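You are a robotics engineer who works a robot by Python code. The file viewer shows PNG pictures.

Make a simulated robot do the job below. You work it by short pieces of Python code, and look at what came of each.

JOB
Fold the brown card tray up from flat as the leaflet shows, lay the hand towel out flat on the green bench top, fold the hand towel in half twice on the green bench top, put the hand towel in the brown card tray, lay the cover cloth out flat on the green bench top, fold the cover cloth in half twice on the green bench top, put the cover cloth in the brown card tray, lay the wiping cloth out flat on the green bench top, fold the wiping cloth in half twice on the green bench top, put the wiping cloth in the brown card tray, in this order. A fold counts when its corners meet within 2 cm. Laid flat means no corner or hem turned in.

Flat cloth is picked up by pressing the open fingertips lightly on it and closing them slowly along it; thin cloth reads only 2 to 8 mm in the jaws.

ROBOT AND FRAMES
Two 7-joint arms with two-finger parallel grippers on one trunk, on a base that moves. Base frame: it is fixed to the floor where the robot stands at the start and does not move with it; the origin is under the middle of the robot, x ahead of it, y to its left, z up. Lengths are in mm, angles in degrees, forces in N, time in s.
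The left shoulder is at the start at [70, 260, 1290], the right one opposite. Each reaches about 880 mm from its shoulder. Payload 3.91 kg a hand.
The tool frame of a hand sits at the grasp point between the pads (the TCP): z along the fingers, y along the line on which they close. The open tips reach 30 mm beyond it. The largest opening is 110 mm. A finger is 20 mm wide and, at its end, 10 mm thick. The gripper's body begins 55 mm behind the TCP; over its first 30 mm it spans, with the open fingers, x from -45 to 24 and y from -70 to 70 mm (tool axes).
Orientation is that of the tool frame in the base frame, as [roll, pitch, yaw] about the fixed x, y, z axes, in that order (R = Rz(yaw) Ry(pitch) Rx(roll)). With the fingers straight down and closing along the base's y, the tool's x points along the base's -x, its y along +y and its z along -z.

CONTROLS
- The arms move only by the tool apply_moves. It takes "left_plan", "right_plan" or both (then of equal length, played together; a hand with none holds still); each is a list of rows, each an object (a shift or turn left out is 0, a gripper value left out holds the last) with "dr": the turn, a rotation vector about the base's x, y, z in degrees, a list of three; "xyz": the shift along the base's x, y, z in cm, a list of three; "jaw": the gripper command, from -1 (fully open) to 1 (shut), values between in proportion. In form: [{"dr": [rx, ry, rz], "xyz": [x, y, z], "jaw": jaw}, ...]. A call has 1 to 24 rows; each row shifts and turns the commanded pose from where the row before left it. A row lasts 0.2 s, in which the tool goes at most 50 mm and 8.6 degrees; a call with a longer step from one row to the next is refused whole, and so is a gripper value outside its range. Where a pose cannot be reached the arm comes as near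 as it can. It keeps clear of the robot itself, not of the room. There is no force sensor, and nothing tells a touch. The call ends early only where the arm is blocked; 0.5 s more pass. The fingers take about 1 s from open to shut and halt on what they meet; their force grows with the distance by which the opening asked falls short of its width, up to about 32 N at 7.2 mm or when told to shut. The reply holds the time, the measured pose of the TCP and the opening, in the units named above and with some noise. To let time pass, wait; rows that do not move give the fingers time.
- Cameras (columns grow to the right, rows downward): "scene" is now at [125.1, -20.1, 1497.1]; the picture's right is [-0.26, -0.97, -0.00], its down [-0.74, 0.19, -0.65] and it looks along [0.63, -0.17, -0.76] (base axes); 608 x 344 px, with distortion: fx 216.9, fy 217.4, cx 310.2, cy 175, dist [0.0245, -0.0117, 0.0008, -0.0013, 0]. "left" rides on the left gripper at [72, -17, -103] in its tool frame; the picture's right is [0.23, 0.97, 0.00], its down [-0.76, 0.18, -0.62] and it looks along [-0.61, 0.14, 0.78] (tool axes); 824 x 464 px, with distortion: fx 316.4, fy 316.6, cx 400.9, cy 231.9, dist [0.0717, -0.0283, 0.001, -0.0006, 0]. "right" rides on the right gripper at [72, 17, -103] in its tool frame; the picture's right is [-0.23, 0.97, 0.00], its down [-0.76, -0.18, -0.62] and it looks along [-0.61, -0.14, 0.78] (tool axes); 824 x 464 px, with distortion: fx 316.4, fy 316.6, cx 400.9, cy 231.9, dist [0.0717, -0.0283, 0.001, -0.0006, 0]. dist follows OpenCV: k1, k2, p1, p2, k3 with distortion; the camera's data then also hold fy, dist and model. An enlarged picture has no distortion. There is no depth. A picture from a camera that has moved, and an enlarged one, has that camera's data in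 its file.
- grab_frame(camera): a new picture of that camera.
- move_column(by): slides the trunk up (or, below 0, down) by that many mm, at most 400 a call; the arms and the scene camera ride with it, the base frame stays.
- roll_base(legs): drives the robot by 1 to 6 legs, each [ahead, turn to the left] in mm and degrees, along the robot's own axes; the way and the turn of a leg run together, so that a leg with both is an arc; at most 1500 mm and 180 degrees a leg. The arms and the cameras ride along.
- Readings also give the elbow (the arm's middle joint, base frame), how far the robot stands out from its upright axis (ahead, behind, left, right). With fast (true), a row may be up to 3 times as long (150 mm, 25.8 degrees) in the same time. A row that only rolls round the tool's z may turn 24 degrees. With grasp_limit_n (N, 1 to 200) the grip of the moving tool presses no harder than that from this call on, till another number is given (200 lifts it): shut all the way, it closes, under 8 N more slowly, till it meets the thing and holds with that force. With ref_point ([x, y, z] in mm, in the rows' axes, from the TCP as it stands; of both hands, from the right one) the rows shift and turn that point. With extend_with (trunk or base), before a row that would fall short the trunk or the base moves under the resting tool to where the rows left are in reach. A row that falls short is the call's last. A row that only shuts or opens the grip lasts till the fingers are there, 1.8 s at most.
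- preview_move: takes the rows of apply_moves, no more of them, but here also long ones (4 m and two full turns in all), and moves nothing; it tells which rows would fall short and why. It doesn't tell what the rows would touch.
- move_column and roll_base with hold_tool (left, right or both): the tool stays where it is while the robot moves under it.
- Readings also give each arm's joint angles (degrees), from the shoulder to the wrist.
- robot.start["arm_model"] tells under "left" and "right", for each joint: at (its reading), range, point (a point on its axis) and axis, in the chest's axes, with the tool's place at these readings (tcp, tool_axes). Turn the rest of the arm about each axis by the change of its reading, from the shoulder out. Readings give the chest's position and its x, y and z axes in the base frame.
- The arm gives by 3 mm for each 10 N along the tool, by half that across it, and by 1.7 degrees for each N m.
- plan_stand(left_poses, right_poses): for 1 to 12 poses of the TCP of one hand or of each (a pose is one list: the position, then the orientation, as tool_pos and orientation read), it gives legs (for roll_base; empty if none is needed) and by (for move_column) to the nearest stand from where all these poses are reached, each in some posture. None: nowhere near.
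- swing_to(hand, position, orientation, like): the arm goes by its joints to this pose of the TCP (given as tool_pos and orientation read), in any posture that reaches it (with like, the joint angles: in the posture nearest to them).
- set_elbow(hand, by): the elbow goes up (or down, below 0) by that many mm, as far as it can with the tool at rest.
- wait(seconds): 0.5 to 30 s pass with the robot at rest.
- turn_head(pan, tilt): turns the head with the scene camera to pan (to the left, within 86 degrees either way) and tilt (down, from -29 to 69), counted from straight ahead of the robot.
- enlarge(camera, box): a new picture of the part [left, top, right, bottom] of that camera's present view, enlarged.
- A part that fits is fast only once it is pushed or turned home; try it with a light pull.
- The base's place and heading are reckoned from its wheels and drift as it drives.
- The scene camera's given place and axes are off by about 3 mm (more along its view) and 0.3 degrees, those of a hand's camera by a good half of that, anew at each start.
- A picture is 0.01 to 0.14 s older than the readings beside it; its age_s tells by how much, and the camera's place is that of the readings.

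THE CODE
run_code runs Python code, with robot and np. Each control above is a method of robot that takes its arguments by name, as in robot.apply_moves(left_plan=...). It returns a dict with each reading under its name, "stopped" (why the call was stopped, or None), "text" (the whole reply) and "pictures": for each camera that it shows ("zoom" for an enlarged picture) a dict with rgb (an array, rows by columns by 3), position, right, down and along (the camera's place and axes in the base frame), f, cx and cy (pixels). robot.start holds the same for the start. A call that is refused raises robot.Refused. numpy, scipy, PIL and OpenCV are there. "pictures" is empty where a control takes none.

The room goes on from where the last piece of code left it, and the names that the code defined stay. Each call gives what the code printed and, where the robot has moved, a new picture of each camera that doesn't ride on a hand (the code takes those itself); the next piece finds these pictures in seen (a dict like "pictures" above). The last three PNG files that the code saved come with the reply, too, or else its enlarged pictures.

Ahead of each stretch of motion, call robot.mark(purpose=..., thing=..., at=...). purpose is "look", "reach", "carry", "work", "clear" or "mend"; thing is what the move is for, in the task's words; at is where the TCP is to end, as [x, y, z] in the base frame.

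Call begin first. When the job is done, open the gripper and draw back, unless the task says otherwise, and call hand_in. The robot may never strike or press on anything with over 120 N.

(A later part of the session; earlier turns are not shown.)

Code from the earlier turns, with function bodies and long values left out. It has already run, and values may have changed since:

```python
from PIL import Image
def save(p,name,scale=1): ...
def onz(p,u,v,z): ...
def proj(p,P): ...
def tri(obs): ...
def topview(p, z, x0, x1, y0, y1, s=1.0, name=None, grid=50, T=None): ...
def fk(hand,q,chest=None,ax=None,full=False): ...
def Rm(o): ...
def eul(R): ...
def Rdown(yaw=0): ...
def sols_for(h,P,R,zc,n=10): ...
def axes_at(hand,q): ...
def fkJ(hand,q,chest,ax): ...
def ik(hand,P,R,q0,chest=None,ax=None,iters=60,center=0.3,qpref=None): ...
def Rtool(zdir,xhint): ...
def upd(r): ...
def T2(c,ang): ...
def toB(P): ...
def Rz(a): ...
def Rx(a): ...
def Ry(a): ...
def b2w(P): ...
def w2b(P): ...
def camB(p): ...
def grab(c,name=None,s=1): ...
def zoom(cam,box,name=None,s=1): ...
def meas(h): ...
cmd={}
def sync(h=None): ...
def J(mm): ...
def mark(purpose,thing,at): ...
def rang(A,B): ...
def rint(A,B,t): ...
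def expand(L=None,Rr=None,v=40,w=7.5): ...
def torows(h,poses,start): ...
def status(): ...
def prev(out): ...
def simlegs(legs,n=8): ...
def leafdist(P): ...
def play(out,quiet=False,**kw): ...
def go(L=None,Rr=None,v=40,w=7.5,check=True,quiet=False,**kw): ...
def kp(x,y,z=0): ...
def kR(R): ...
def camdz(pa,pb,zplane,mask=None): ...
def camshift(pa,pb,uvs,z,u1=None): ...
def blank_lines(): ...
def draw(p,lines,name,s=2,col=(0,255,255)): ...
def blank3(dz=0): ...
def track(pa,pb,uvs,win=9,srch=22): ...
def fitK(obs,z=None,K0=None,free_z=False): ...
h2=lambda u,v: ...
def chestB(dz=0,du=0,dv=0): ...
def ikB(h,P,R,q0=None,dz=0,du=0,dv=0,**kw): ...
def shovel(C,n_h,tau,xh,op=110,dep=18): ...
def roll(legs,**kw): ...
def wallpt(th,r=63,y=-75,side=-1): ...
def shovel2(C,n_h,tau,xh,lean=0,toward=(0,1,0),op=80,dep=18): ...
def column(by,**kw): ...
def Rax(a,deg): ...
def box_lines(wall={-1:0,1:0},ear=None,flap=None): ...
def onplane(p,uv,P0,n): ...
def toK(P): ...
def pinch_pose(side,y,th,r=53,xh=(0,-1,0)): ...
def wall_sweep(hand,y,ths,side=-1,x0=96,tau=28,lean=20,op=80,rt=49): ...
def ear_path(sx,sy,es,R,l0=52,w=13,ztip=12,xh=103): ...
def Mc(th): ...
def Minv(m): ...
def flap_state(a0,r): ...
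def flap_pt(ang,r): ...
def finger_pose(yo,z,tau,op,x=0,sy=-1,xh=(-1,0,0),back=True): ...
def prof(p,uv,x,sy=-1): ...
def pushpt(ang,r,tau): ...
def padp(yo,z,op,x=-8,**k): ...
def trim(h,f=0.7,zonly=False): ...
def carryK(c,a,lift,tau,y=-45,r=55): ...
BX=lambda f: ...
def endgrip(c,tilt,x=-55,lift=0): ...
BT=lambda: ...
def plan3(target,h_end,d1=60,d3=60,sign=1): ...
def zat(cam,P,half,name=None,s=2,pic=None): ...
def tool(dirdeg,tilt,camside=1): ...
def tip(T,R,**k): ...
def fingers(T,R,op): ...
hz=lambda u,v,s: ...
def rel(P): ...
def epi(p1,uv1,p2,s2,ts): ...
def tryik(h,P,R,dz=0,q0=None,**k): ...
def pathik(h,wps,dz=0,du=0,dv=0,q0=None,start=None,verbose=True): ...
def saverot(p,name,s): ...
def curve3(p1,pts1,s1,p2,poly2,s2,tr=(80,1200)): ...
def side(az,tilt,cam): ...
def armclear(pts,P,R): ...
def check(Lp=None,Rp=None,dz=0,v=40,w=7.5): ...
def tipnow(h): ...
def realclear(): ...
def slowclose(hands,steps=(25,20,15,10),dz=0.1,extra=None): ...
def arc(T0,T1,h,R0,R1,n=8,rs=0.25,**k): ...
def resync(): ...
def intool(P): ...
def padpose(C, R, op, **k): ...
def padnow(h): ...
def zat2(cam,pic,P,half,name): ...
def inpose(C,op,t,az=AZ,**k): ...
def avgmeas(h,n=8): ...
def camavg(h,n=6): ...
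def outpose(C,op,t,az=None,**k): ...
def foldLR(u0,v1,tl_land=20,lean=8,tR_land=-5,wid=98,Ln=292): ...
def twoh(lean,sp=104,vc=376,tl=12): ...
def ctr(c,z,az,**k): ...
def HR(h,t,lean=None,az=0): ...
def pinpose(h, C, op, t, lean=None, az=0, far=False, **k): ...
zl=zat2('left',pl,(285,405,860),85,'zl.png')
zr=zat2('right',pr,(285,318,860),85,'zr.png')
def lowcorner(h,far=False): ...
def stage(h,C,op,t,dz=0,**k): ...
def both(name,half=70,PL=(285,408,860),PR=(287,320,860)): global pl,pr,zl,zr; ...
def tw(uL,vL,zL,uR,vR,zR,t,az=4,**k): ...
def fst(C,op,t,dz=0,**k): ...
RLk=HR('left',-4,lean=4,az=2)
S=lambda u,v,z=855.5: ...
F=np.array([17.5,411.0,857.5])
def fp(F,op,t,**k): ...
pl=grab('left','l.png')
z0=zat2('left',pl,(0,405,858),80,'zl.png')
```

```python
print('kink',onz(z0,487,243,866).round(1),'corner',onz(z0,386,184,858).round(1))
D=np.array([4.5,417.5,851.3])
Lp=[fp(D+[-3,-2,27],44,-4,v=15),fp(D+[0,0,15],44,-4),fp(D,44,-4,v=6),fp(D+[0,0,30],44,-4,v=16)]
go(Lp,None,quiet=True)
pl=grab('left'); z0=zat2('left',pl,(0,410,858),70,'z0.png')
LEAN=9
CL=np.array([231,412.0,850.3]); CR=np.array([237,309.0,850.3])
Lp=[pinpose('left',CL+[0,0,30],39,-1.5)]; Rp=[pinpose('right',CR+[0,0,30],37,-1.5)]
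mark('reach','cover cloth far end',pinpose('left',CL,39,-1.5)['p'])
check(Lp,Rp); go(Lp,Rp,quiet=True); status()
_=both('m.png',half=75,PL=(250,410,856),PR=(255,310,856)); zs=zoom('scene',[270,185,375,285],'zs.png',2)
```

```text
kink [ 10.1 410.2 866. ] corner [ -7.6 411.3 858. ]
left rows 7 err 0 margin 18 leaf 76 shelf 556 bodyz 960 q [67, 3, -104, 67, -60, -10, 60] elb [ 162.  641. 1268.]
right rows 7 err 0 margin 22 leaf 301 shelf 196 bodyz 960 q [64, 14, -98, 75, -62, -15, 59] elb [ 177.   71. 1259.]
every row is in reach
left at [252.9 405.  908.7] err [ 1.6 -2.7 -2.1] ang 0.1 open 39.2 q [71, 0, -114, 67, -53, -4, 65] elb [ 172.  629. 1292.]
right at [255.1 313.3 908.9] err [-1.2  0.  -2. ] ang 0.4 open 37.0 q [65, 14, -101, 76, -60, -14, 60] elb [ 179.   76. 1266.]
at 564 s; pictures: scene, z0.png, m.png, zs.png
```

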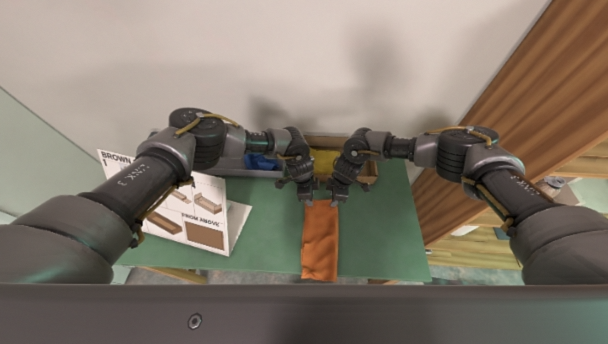

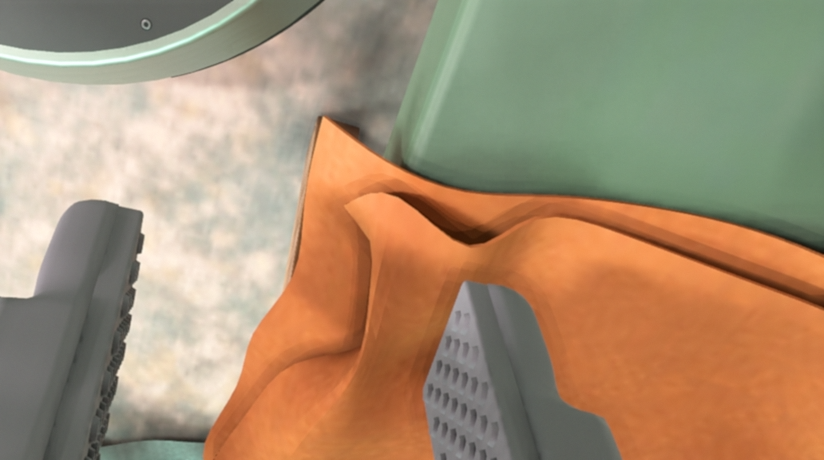

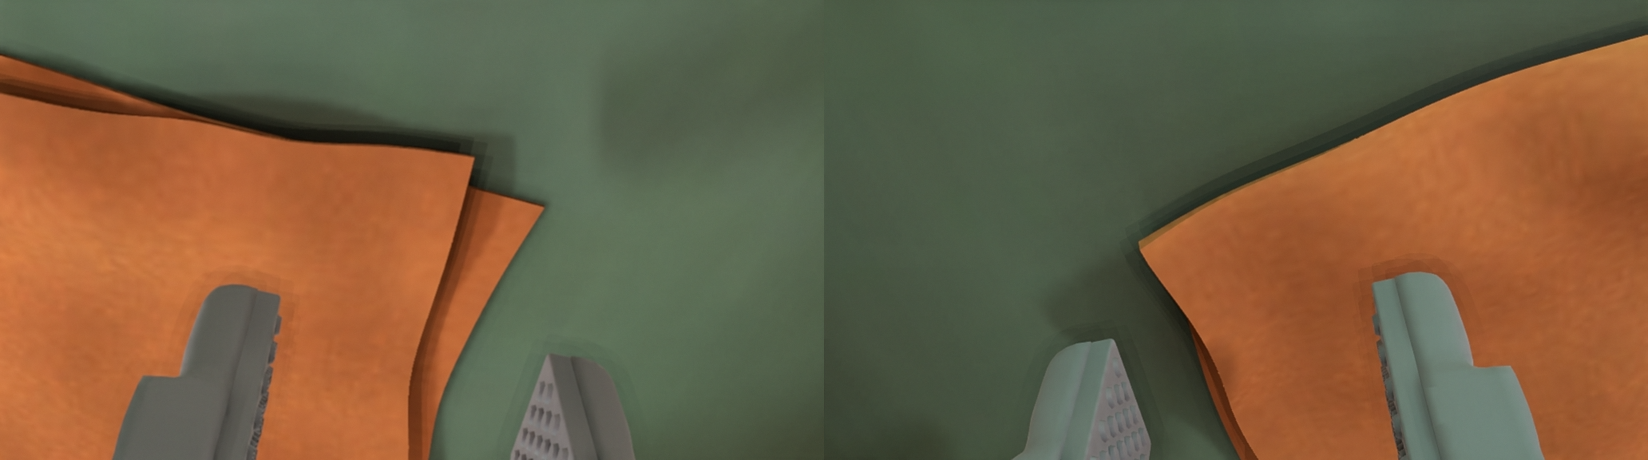

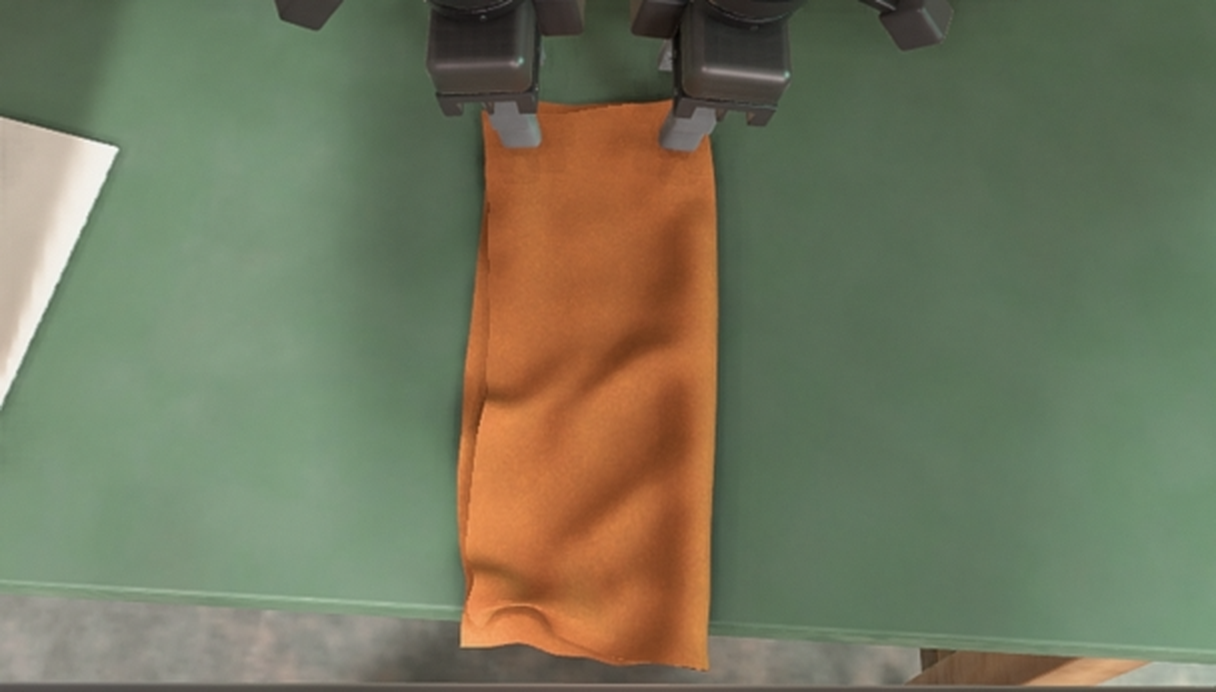

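```python
for h,zz,a,b in(('left',zl,(281,295),(548,354)),('right',zr,(548,282),(290,340))):
    n_,f_=lowcorner(h),lowcorner(h,True); print(h,'model',n_.round(1),f_.round(1),'seen',onz(zz,*a,n_[2]).round(1),onz(zz,*b,f_[2]).round(1))
print('L: L1',[onz(zl,*q,853).round(1).tolist() for q in[(545,207),(505,275),(470,338),(440,405)]],'L2',[onz(zl,*q,857).round(1).tolist() for q in[(474,157),(445,255),(418,345)]],'L1 side',onz(zl,472,187,853).round(1))
print('R',[onz(zr,*q,857).round(1).tolist() for q in[(314,243),(338,285),(364,318),(385,390),(412,455)]],'spine',[onz(zr,*q,858).round(1).tolist() for q in[(430,180),(540,135)]])
S=lambda u,v,z=855.5:onz(zs,*hz(u,v,2),z).round(1)
print('near L4',S(462,647,845),'L3',S(467,622,858),'spine end',S(707,668,855),'spine mid',S(717,380,858),'side mid',S(465,380,853),S(487,380,857))
```

```text
left model [232.5 409.2 878.2] [271.7 409.1 877.2] seen [232.3 406.8 878.2] [273.2 406.5 877.2]
right model [235.9 308.8 878.3] [272.8 309.  877.4] seen [235.5 311.1 878.3] [275.3 311.9 877.4]
L: L1 [[270.1, 417.0, 853.0], [267.6, 403.4, 853.0], [265.4, 389.3, 853.0], [264.1, 372.8, 853.0]] L2 [[256.3, 424.1, 857.0], [256.3, 406.8, 857.0], [256.2, 388.2, 857.0]] L1 side [257.8 417.3 853. ]
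R [[270.9, 308.5, 857.0], [269.4, 317.2, 857.0], [266.9, 324.9, 857.0], [267.3, 341.5, 857.0], [266.2, 359.0, 857.0]] spine [[250.0, 302.0, 858.0], [232.2, 299.0, 858.0]]
near L4 [-17.6 415.2 845. ] L3 [ -8.7 413.  858. ] spine end [-22.8 301.4 855. ] spine mid [109.5 293.7 858. ] side mid [105.4 421.5 853. ] [104.7 410.1 857. ]
at 564 s; pictures: none, as the robot has not moved
```

```python
LEAN=10.5
CL=np.array([230.5,415.5,849.6]); CR=np.array([237,311.0,849.6])
L1=[pinpose('left',CL+[0,0,12],41,-1.2,v=14),pinpose('left',CL,41,-1.2,v=6)]; R1=[pinpose('right',CR+[0,0,12],37,-1.2,v=14),pinpose('right',CR,37,-1.2,v=6)]
L2=[pinpose('left',CL,op,-1.3) for op in(37,33,29,25)]; R2=[pinpose('right',CR,op,-1.3) for op in(37,33,29,25)]
check(L1+L2,R1+R2)
go(L1,R1,quiet=True); print(lowcorner('left',True),lowcorner('left'),lowcorner('right',True),lowcorner('right'))
a=both('m.png',half=65,PL=(250,412,856),PR=(255,312,856))
mark('work','cover cloth second fold',pinpose('left',(40,415,860),4,5)['p'])
go(L2,R2,quiet=True,check=False); print(lowcorner('left',True),lowcorner('left'),lowcorner('right',True),lowcorner('right'))
b=both('m.png',half=65,PL=(250,412,856),PR=(255,312,856)); Image.fromarray(np.vstack([a,b])).save('m.png')
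```

```text
left rows 8 err 0 margin 25 leaf 50 shelf 560 bodyz 928 q [60, 4, -98, 63, -59, -14, 52] elb [ 144.  648. 1235.]
right rows 8 err 0 margin 25 leaf 303 shelf 198 bodyz 928 q [59, 14, -95, 71, -59, -17, 53] elb [ 161.   71. 1232.]
every row is in reach
[272.1 413.9 850.9] [231. 414. 852.] [272.8 309.8 851.2] [236.  309.6 851.8]
[255.9 414.1 850.7] [232.7 414.2 851.3] [261.7 312.  851.3] [239.1 312.  851.7]
at 566 s; pictures: scene, m.png
```

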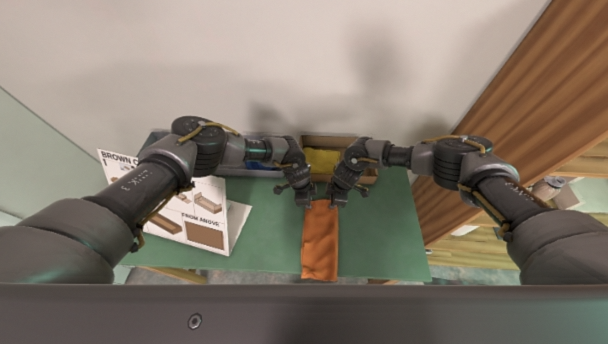

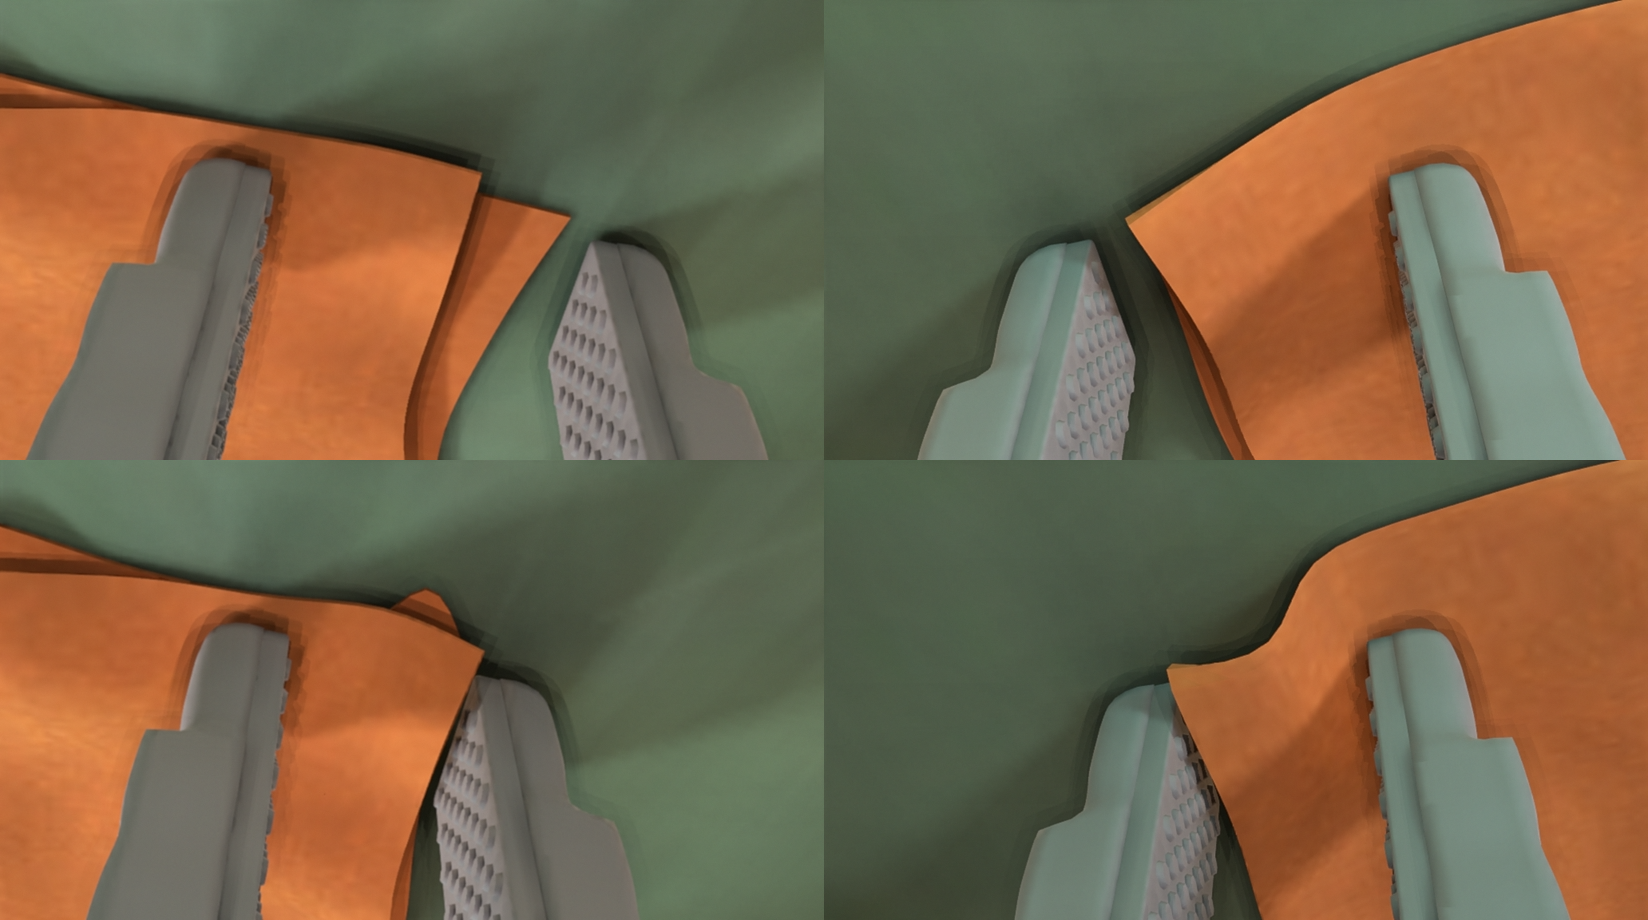

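```python
Lp=[pinpose('left',CL,op,-1.3) for op in(21,17,13)]+[pinpose('left',CL+[1,0,0.7],9,-1),pinpose('left',CL+[2,0,1.5],4,-1,j=1,n=3)]
Rp=[pinpose('right',CR,op,-1.3) for op in(21,17,13)]+[pinpose('right',CR+[1,0,0.7],9,-1),pinpose('right',CR+[2,0,1.5],4,-1,j=1,n=3)]
go(Lp,Rp,quiet=True,check=False); status()
a=both('m.png',half=65,PL=(235,412,856),PR=(240,312,856))
TL=tipnow('left'); TR=tipnow('right'); print(TL,TR)
go([dict(d=[8,0,8],v=10),dict(d=[24,0,6],v=12)],[dict(d=[8,0,8],v=10),dict(d=[24,0,6],v=12)],quiet=True)
b=both('m.png',half=65,PL=(265,412,866),PR=(270,312,866)); Image.fromarray(np.vstack([a,b])).save('m.png')
zs=zoom('scene',[270,185,375,285],'zs.png',2); save(pl,'l.png')
```

```text
left at [236.8 411.4 883.4] err [ 1.8 -0.7  1.2] ang 0.3 open 8.2 q [68, 2, -116, 68, -48, -6, 64] elb [ 166.  640. 1274.]
right at [241.2 314.7 882. ] err [-0.3  0.4 -0.2] ang 0.1 open 2.7 q [62, 15, -101, 75, -56, -16, 58] elb [ 172.   67. 1244.]
[234.5 406.6 852.7] [241.  319.9 852.7]
at 575 s; pictures: scene, m.png, zs.png, l.png
```

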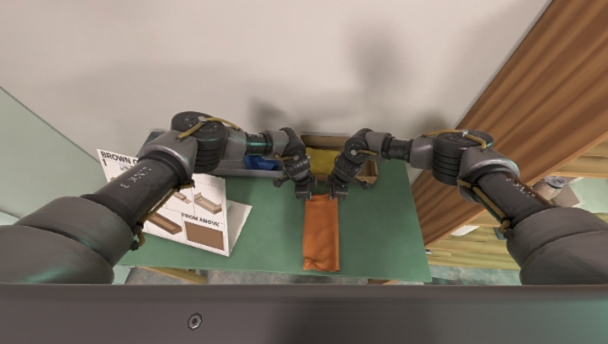

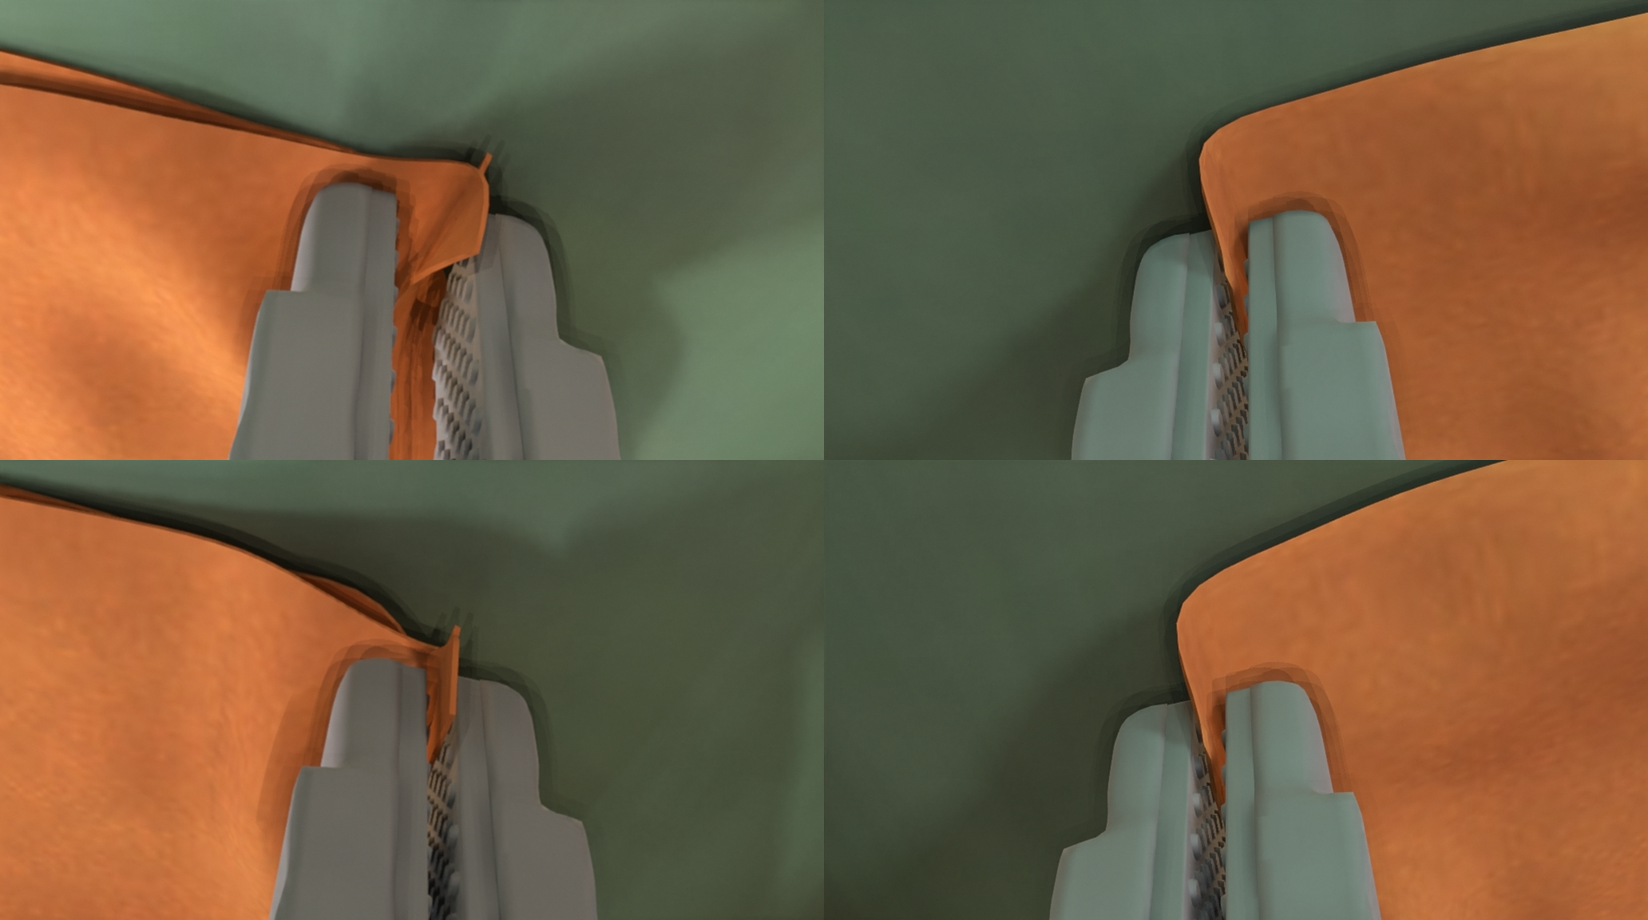

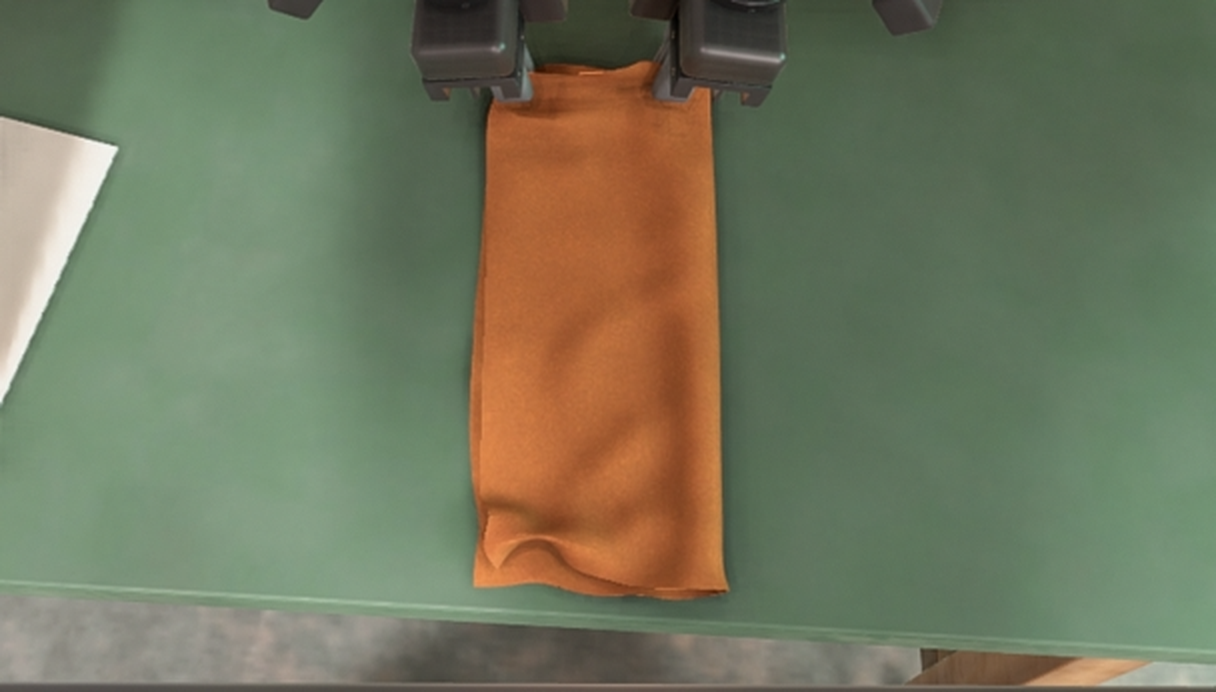

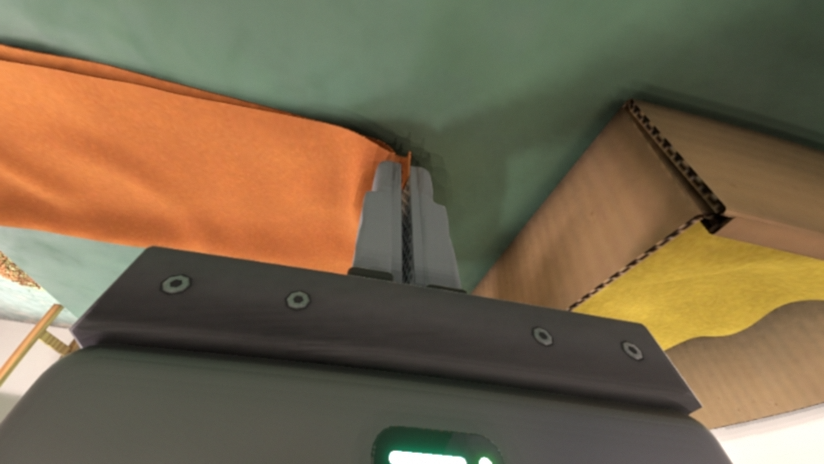

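```python
S=lambda u,v,z=855.5:onz(zs,*hz(u,v,2),z).round(1)
print('near L4',S(474,586,853),'L3',S(497,569,858),'spine end',S(728,593,858),'spine mid',S(720,330,858),'side mid',S(475,330,853),S(483,330,857))
def tw(uL,vL,zL,uR,vR,zR,t,az=1,**k): return tip((uL,vL,zL),HR('left',t,az=az),**k),tip((uR,vR,zR),HR('right',t,az=az),**k)
P=[tw(160,399,958,160,311,962,3,v=22)]
check([p[0] for p in P],[p[1] for p in P])
go([p[0] for p in P],[p[1] for p in P],quiet=True); status()
pl=grab('left','l.png'); pr=grab('right','r.png'); zs=zoom('scene',[270,185,375,285],'zs.png',2)
```

```text
near L4 [  8.  410.7 853. ] L3 [ 15.1 400.1 858. ] spine end [  9.3 291.1 858. ] spine mid [135.3 291.4 858. ] side mid [131.4 417.8 853. ] [130.2 413.5 857. ]
left rows 7 err 0 margin 17 leaf 87 shelf 558 bodyz 958 q [72, 8, -104, 103, -67, -24, 89] elb [ 174.  680. 1301.]
right rows 7 err 0 margin 17 leaf 297 shelf 154 bodyz 959 q [71, 21, -103, 113, -67, -27, 89] elb [ 188.   30. 1301.]
every row is in reach
left at [157.9 403.2 984.7] err [-0.4 -1.2 -2.8] ang 0.2 open 2.3 q [76, 7, -111, 104, -60, -22, 91] elb [ 181.  670. 1326.]
right at [158.4 305.7 989.4] err [-0.1  0.2 -2.1] ang 0.4 open 2.7 q [68, 21, -98, 112, -70, -28, 87] elb [ 177.   28. 1284.]
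at 577 s; pictures: scene, l.png, r.png, zs.png
```

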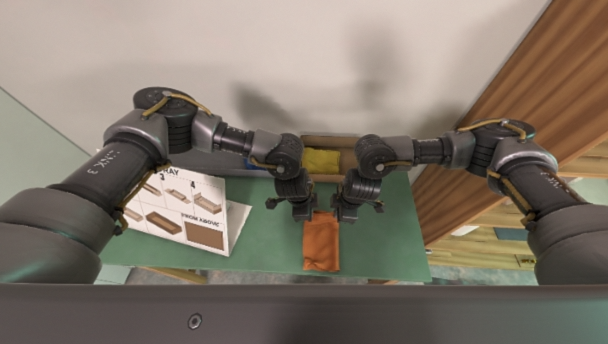

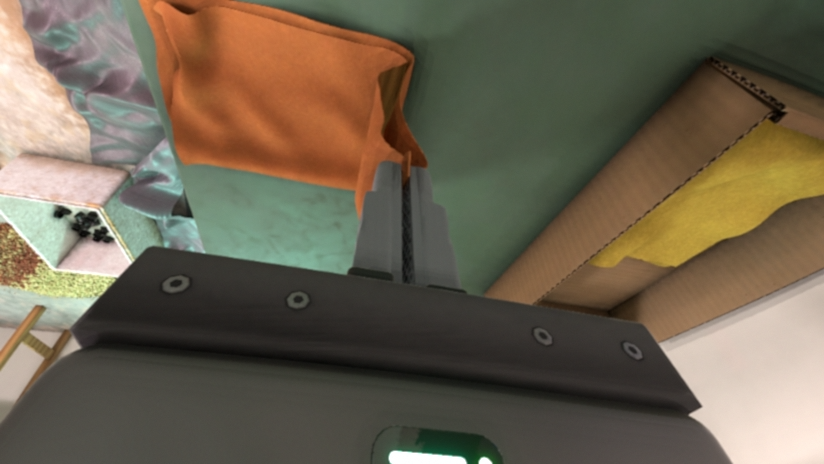

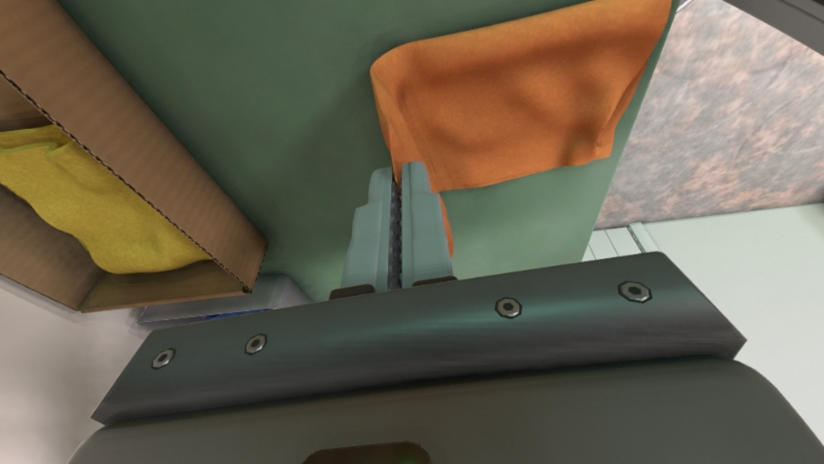

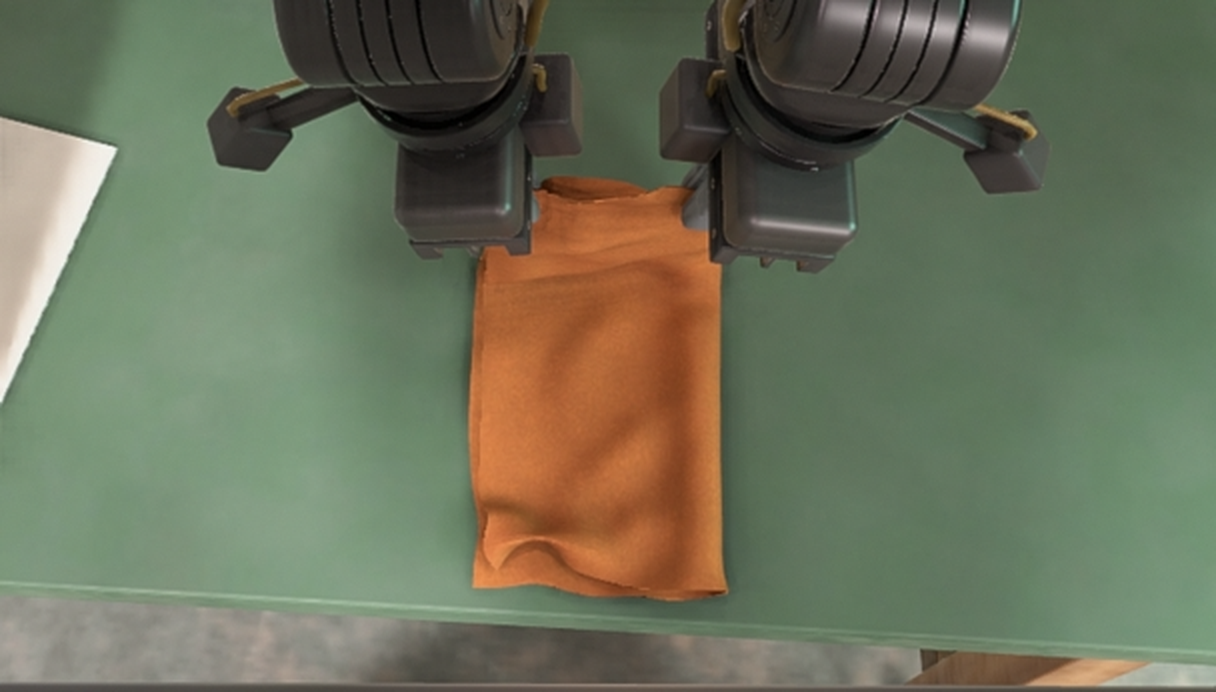

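```python
print('bend L',onz(pl,413,55,858).round(1),'R',onz(pr,371,68,862).round(1),'R near',onz(pr,612,155,856).round(1))
z0=zoom('left',[330,20,480,190],'z0.png')
P=[tw(135,398,957,133,310,961,5,v=15),tw(85,395,905,80,306,906,10,v=18)]
check([p[0] for p in P],[p[1] for p in P])
go([p[0] for p in P],[p[1] for p in P],quiet=True); status()
pl=grab('left','l.png'); pr=grab('right','r.png')
```

```text
bend L [164.7 417.  858. ] R [178.6 299.3 862. ] R near [  8.2 410.2 856. ]
left rows 7 err 0 margin 18 leaf 78 shelf 559 bodyz 971 q [63, 4, -112, 110, -66, -46, 100] elb [ 151.  654. 1243.]
right rows 7 err 0 margin 15 leaf 298 shelf 156 bodyz 972 q [61, 17, -112, 120, -66, -51, 98] elb [ 164.   50. 1238.]
every row is in reach
left at [ 79.4 399.6 932.6] err [-0.3 -0.7 -1.4] ang 0.2 open 2.3 q [67, 2, -118, 110, -60, -44, 101] elb [ 161.  644. 1265.]
right at [ 73.5 300.8 933.2] err [-1.3  0.3 -1.8] ang 0.1 open 2.7 q [60, 18, -111, 119, -65, -52, 96] elb [ 159.   45. 1232.]
at 579 s; pictures: scene, z0.png, l.png, r.png
```

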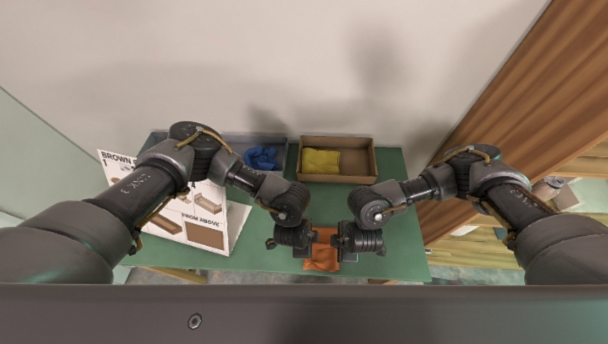

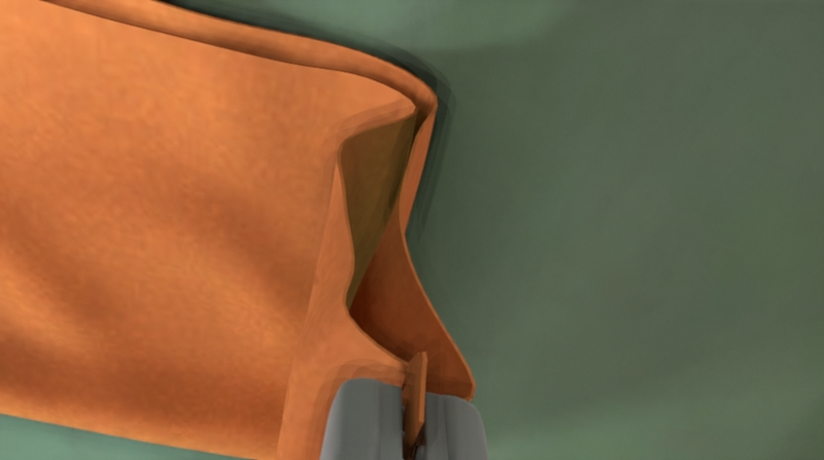

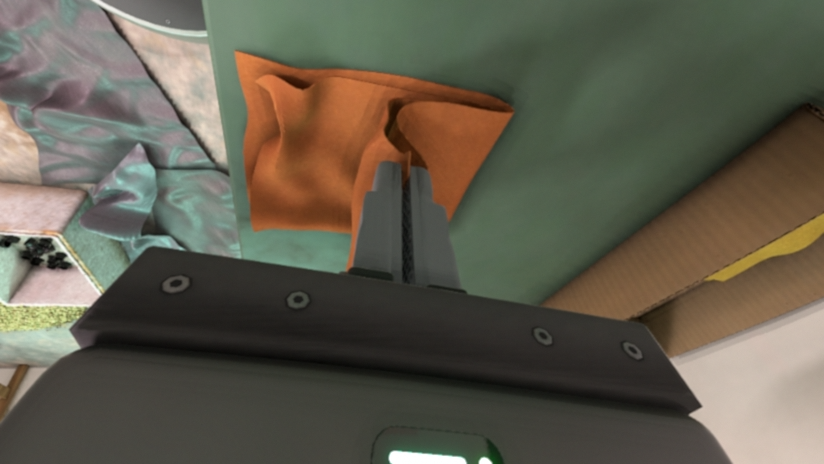

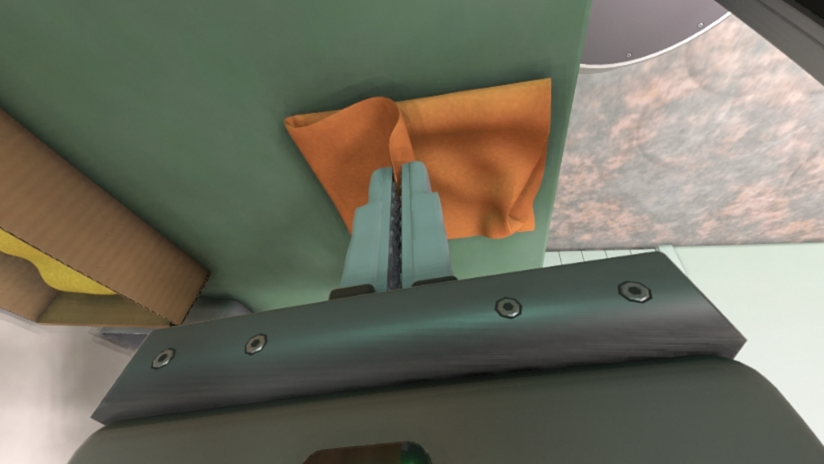

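```python
print('crease L',onz(pl,514,110,855).round(1),'R',onz(pr,284,121,859).round(1),'L4',onz(pl,235,51,853).round(1),'L3',onz(pl,256,82,858).round(1),'spine end',onz(pr,551,78,857).round(1))
z0=zoom('left',[350,80,470,190],'z0.png'); zc=zoom('scene',[300,222,345,262],'zc.png',2)
```

```text
crease L [153.6 415.1 855. ] R [153.6 293.9 859. ] L4 [  8.6 411.7 853. ] L3 [ 17.2 402.1 858. ] spine end [ 10.2 296.4 857. ]
at 579 s; pictures: z0.png, zc.png
```

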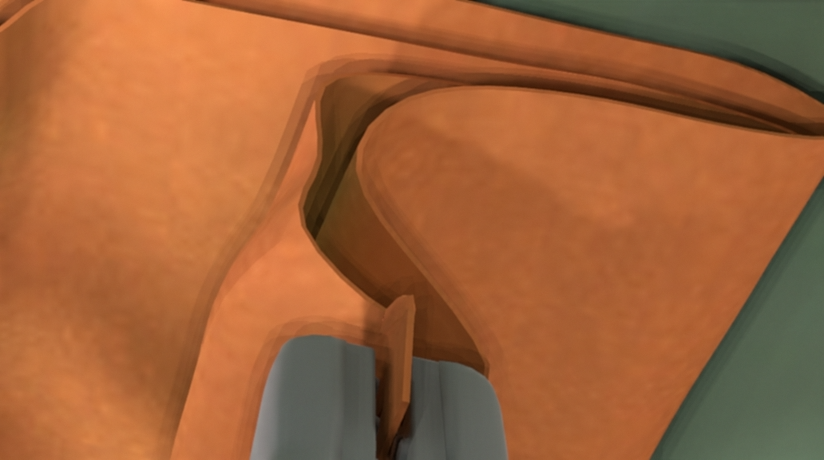

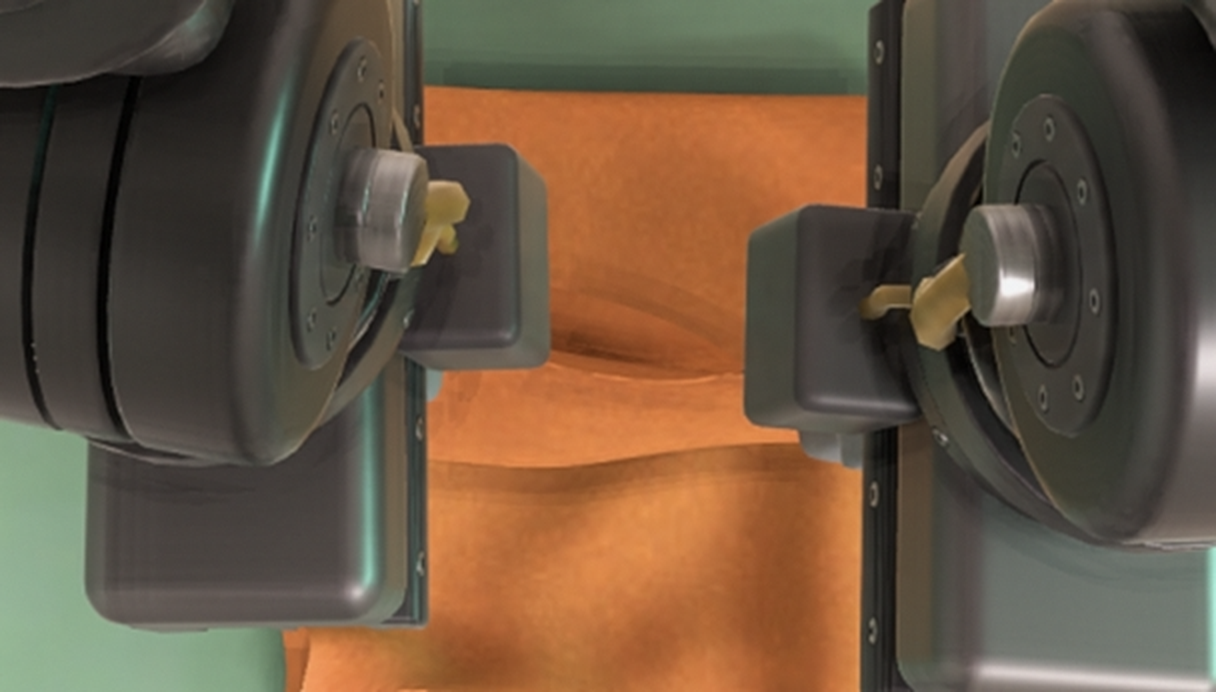

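```python
P=[tw(49,392.5,871,47,304,868,10,v=14)]
go([p[0] for p in P],[p[1] for p in P],quiet=True); status()
_=both('m.png',half=95,PL=(50,405,860),PR=(50,300,860)); zc=zoom('scene',[295,235,350,280],'zc.png',2)
```

```text
left at [ 43.9 396.2 898.1] err [ 0.2 -1.6 -1.9] ang 0.3 open 2.3 q [61, 1, -122, 108, -57, -49, 100] elb [ 140.  631. 1234.]
right at [ 42.1 299.4 895.3] err [ 0.2  0.9 -1.7] ang 0.1 open 2.7 q [53, 19, -113, 116, -57, -57, 87] elb [ 130.   37. 1195.]
at 580 s; pictures: scene, m.png, zc.png
```

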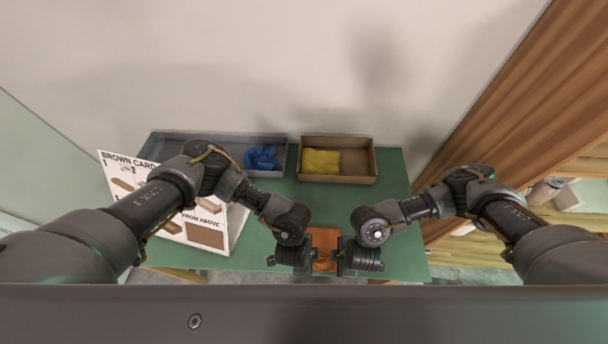

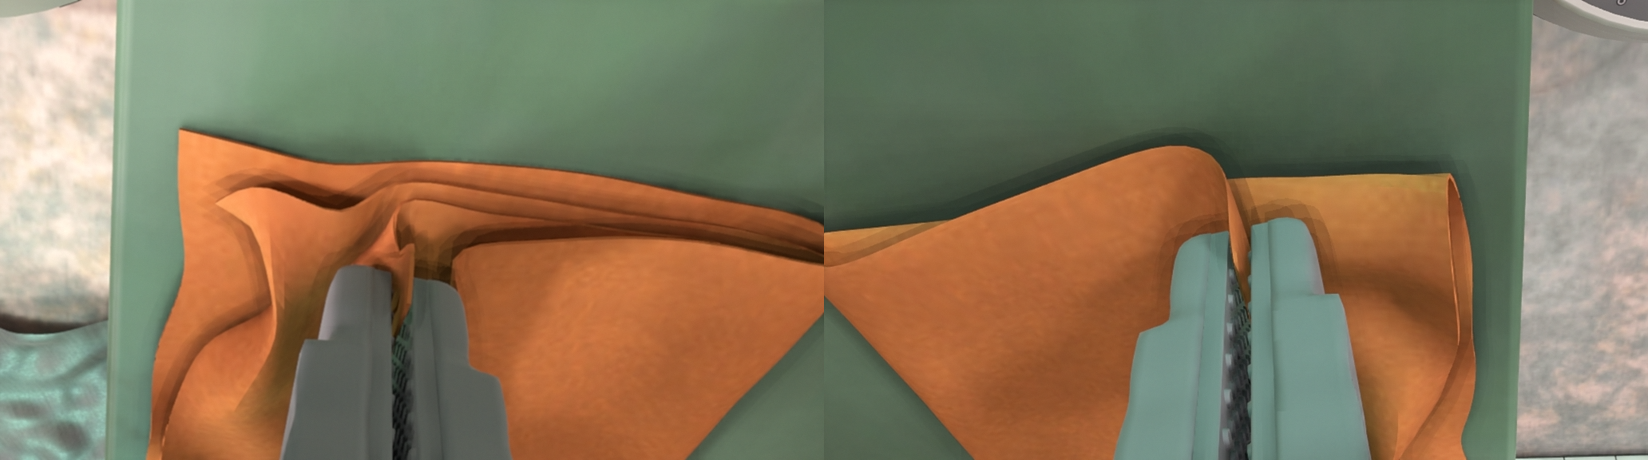

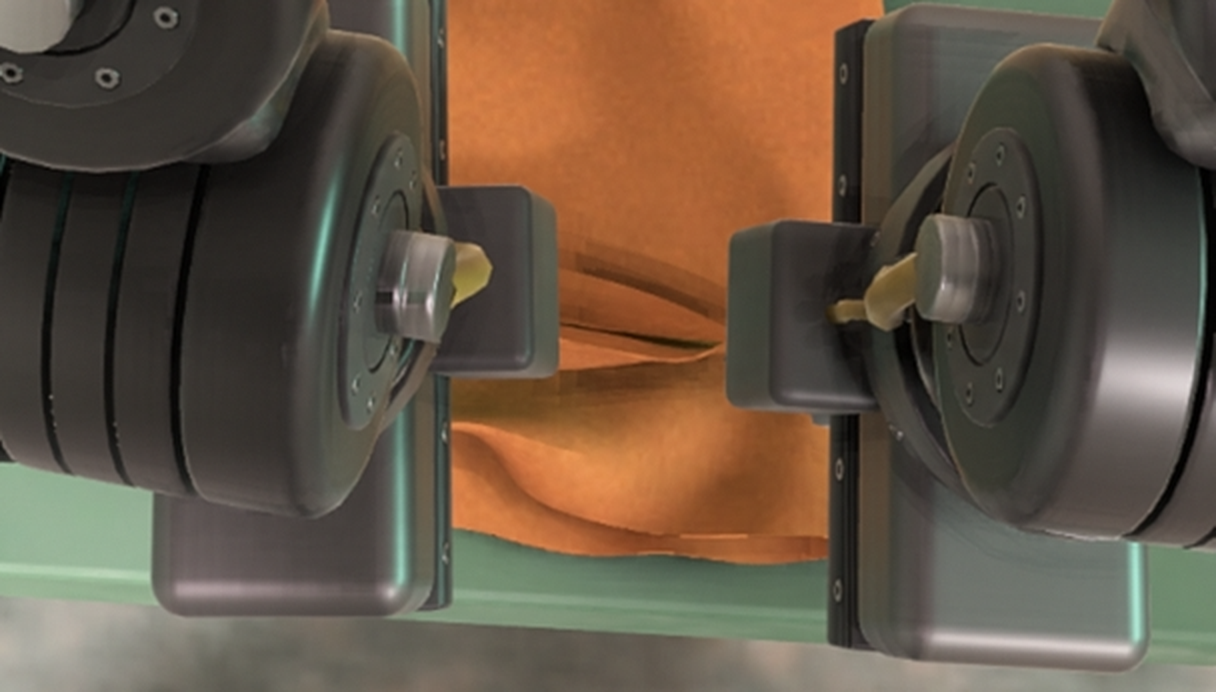

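```python
z0=zoom('left',[385,135,485,215],'z0.png'); zc=zoom('scene',[305,240,335,262],'zc.png',2); save(pr,'r.png',2)
print('turn',onz(zl,455,255,866).round(1),'L2 turn',onz(zl,400,205,860).round(1),'crease',onz(pl,*proj(pl,np.array([[153.6,415,855.]]))[0],855))
```

```text
turn [ 57.6 404.8 866. ] L2 turn [ 46.3 409.4 860. ] crease [153.6 415.  855. ]
at 580 s; pictures: z0.png, zc.png, r.png
```

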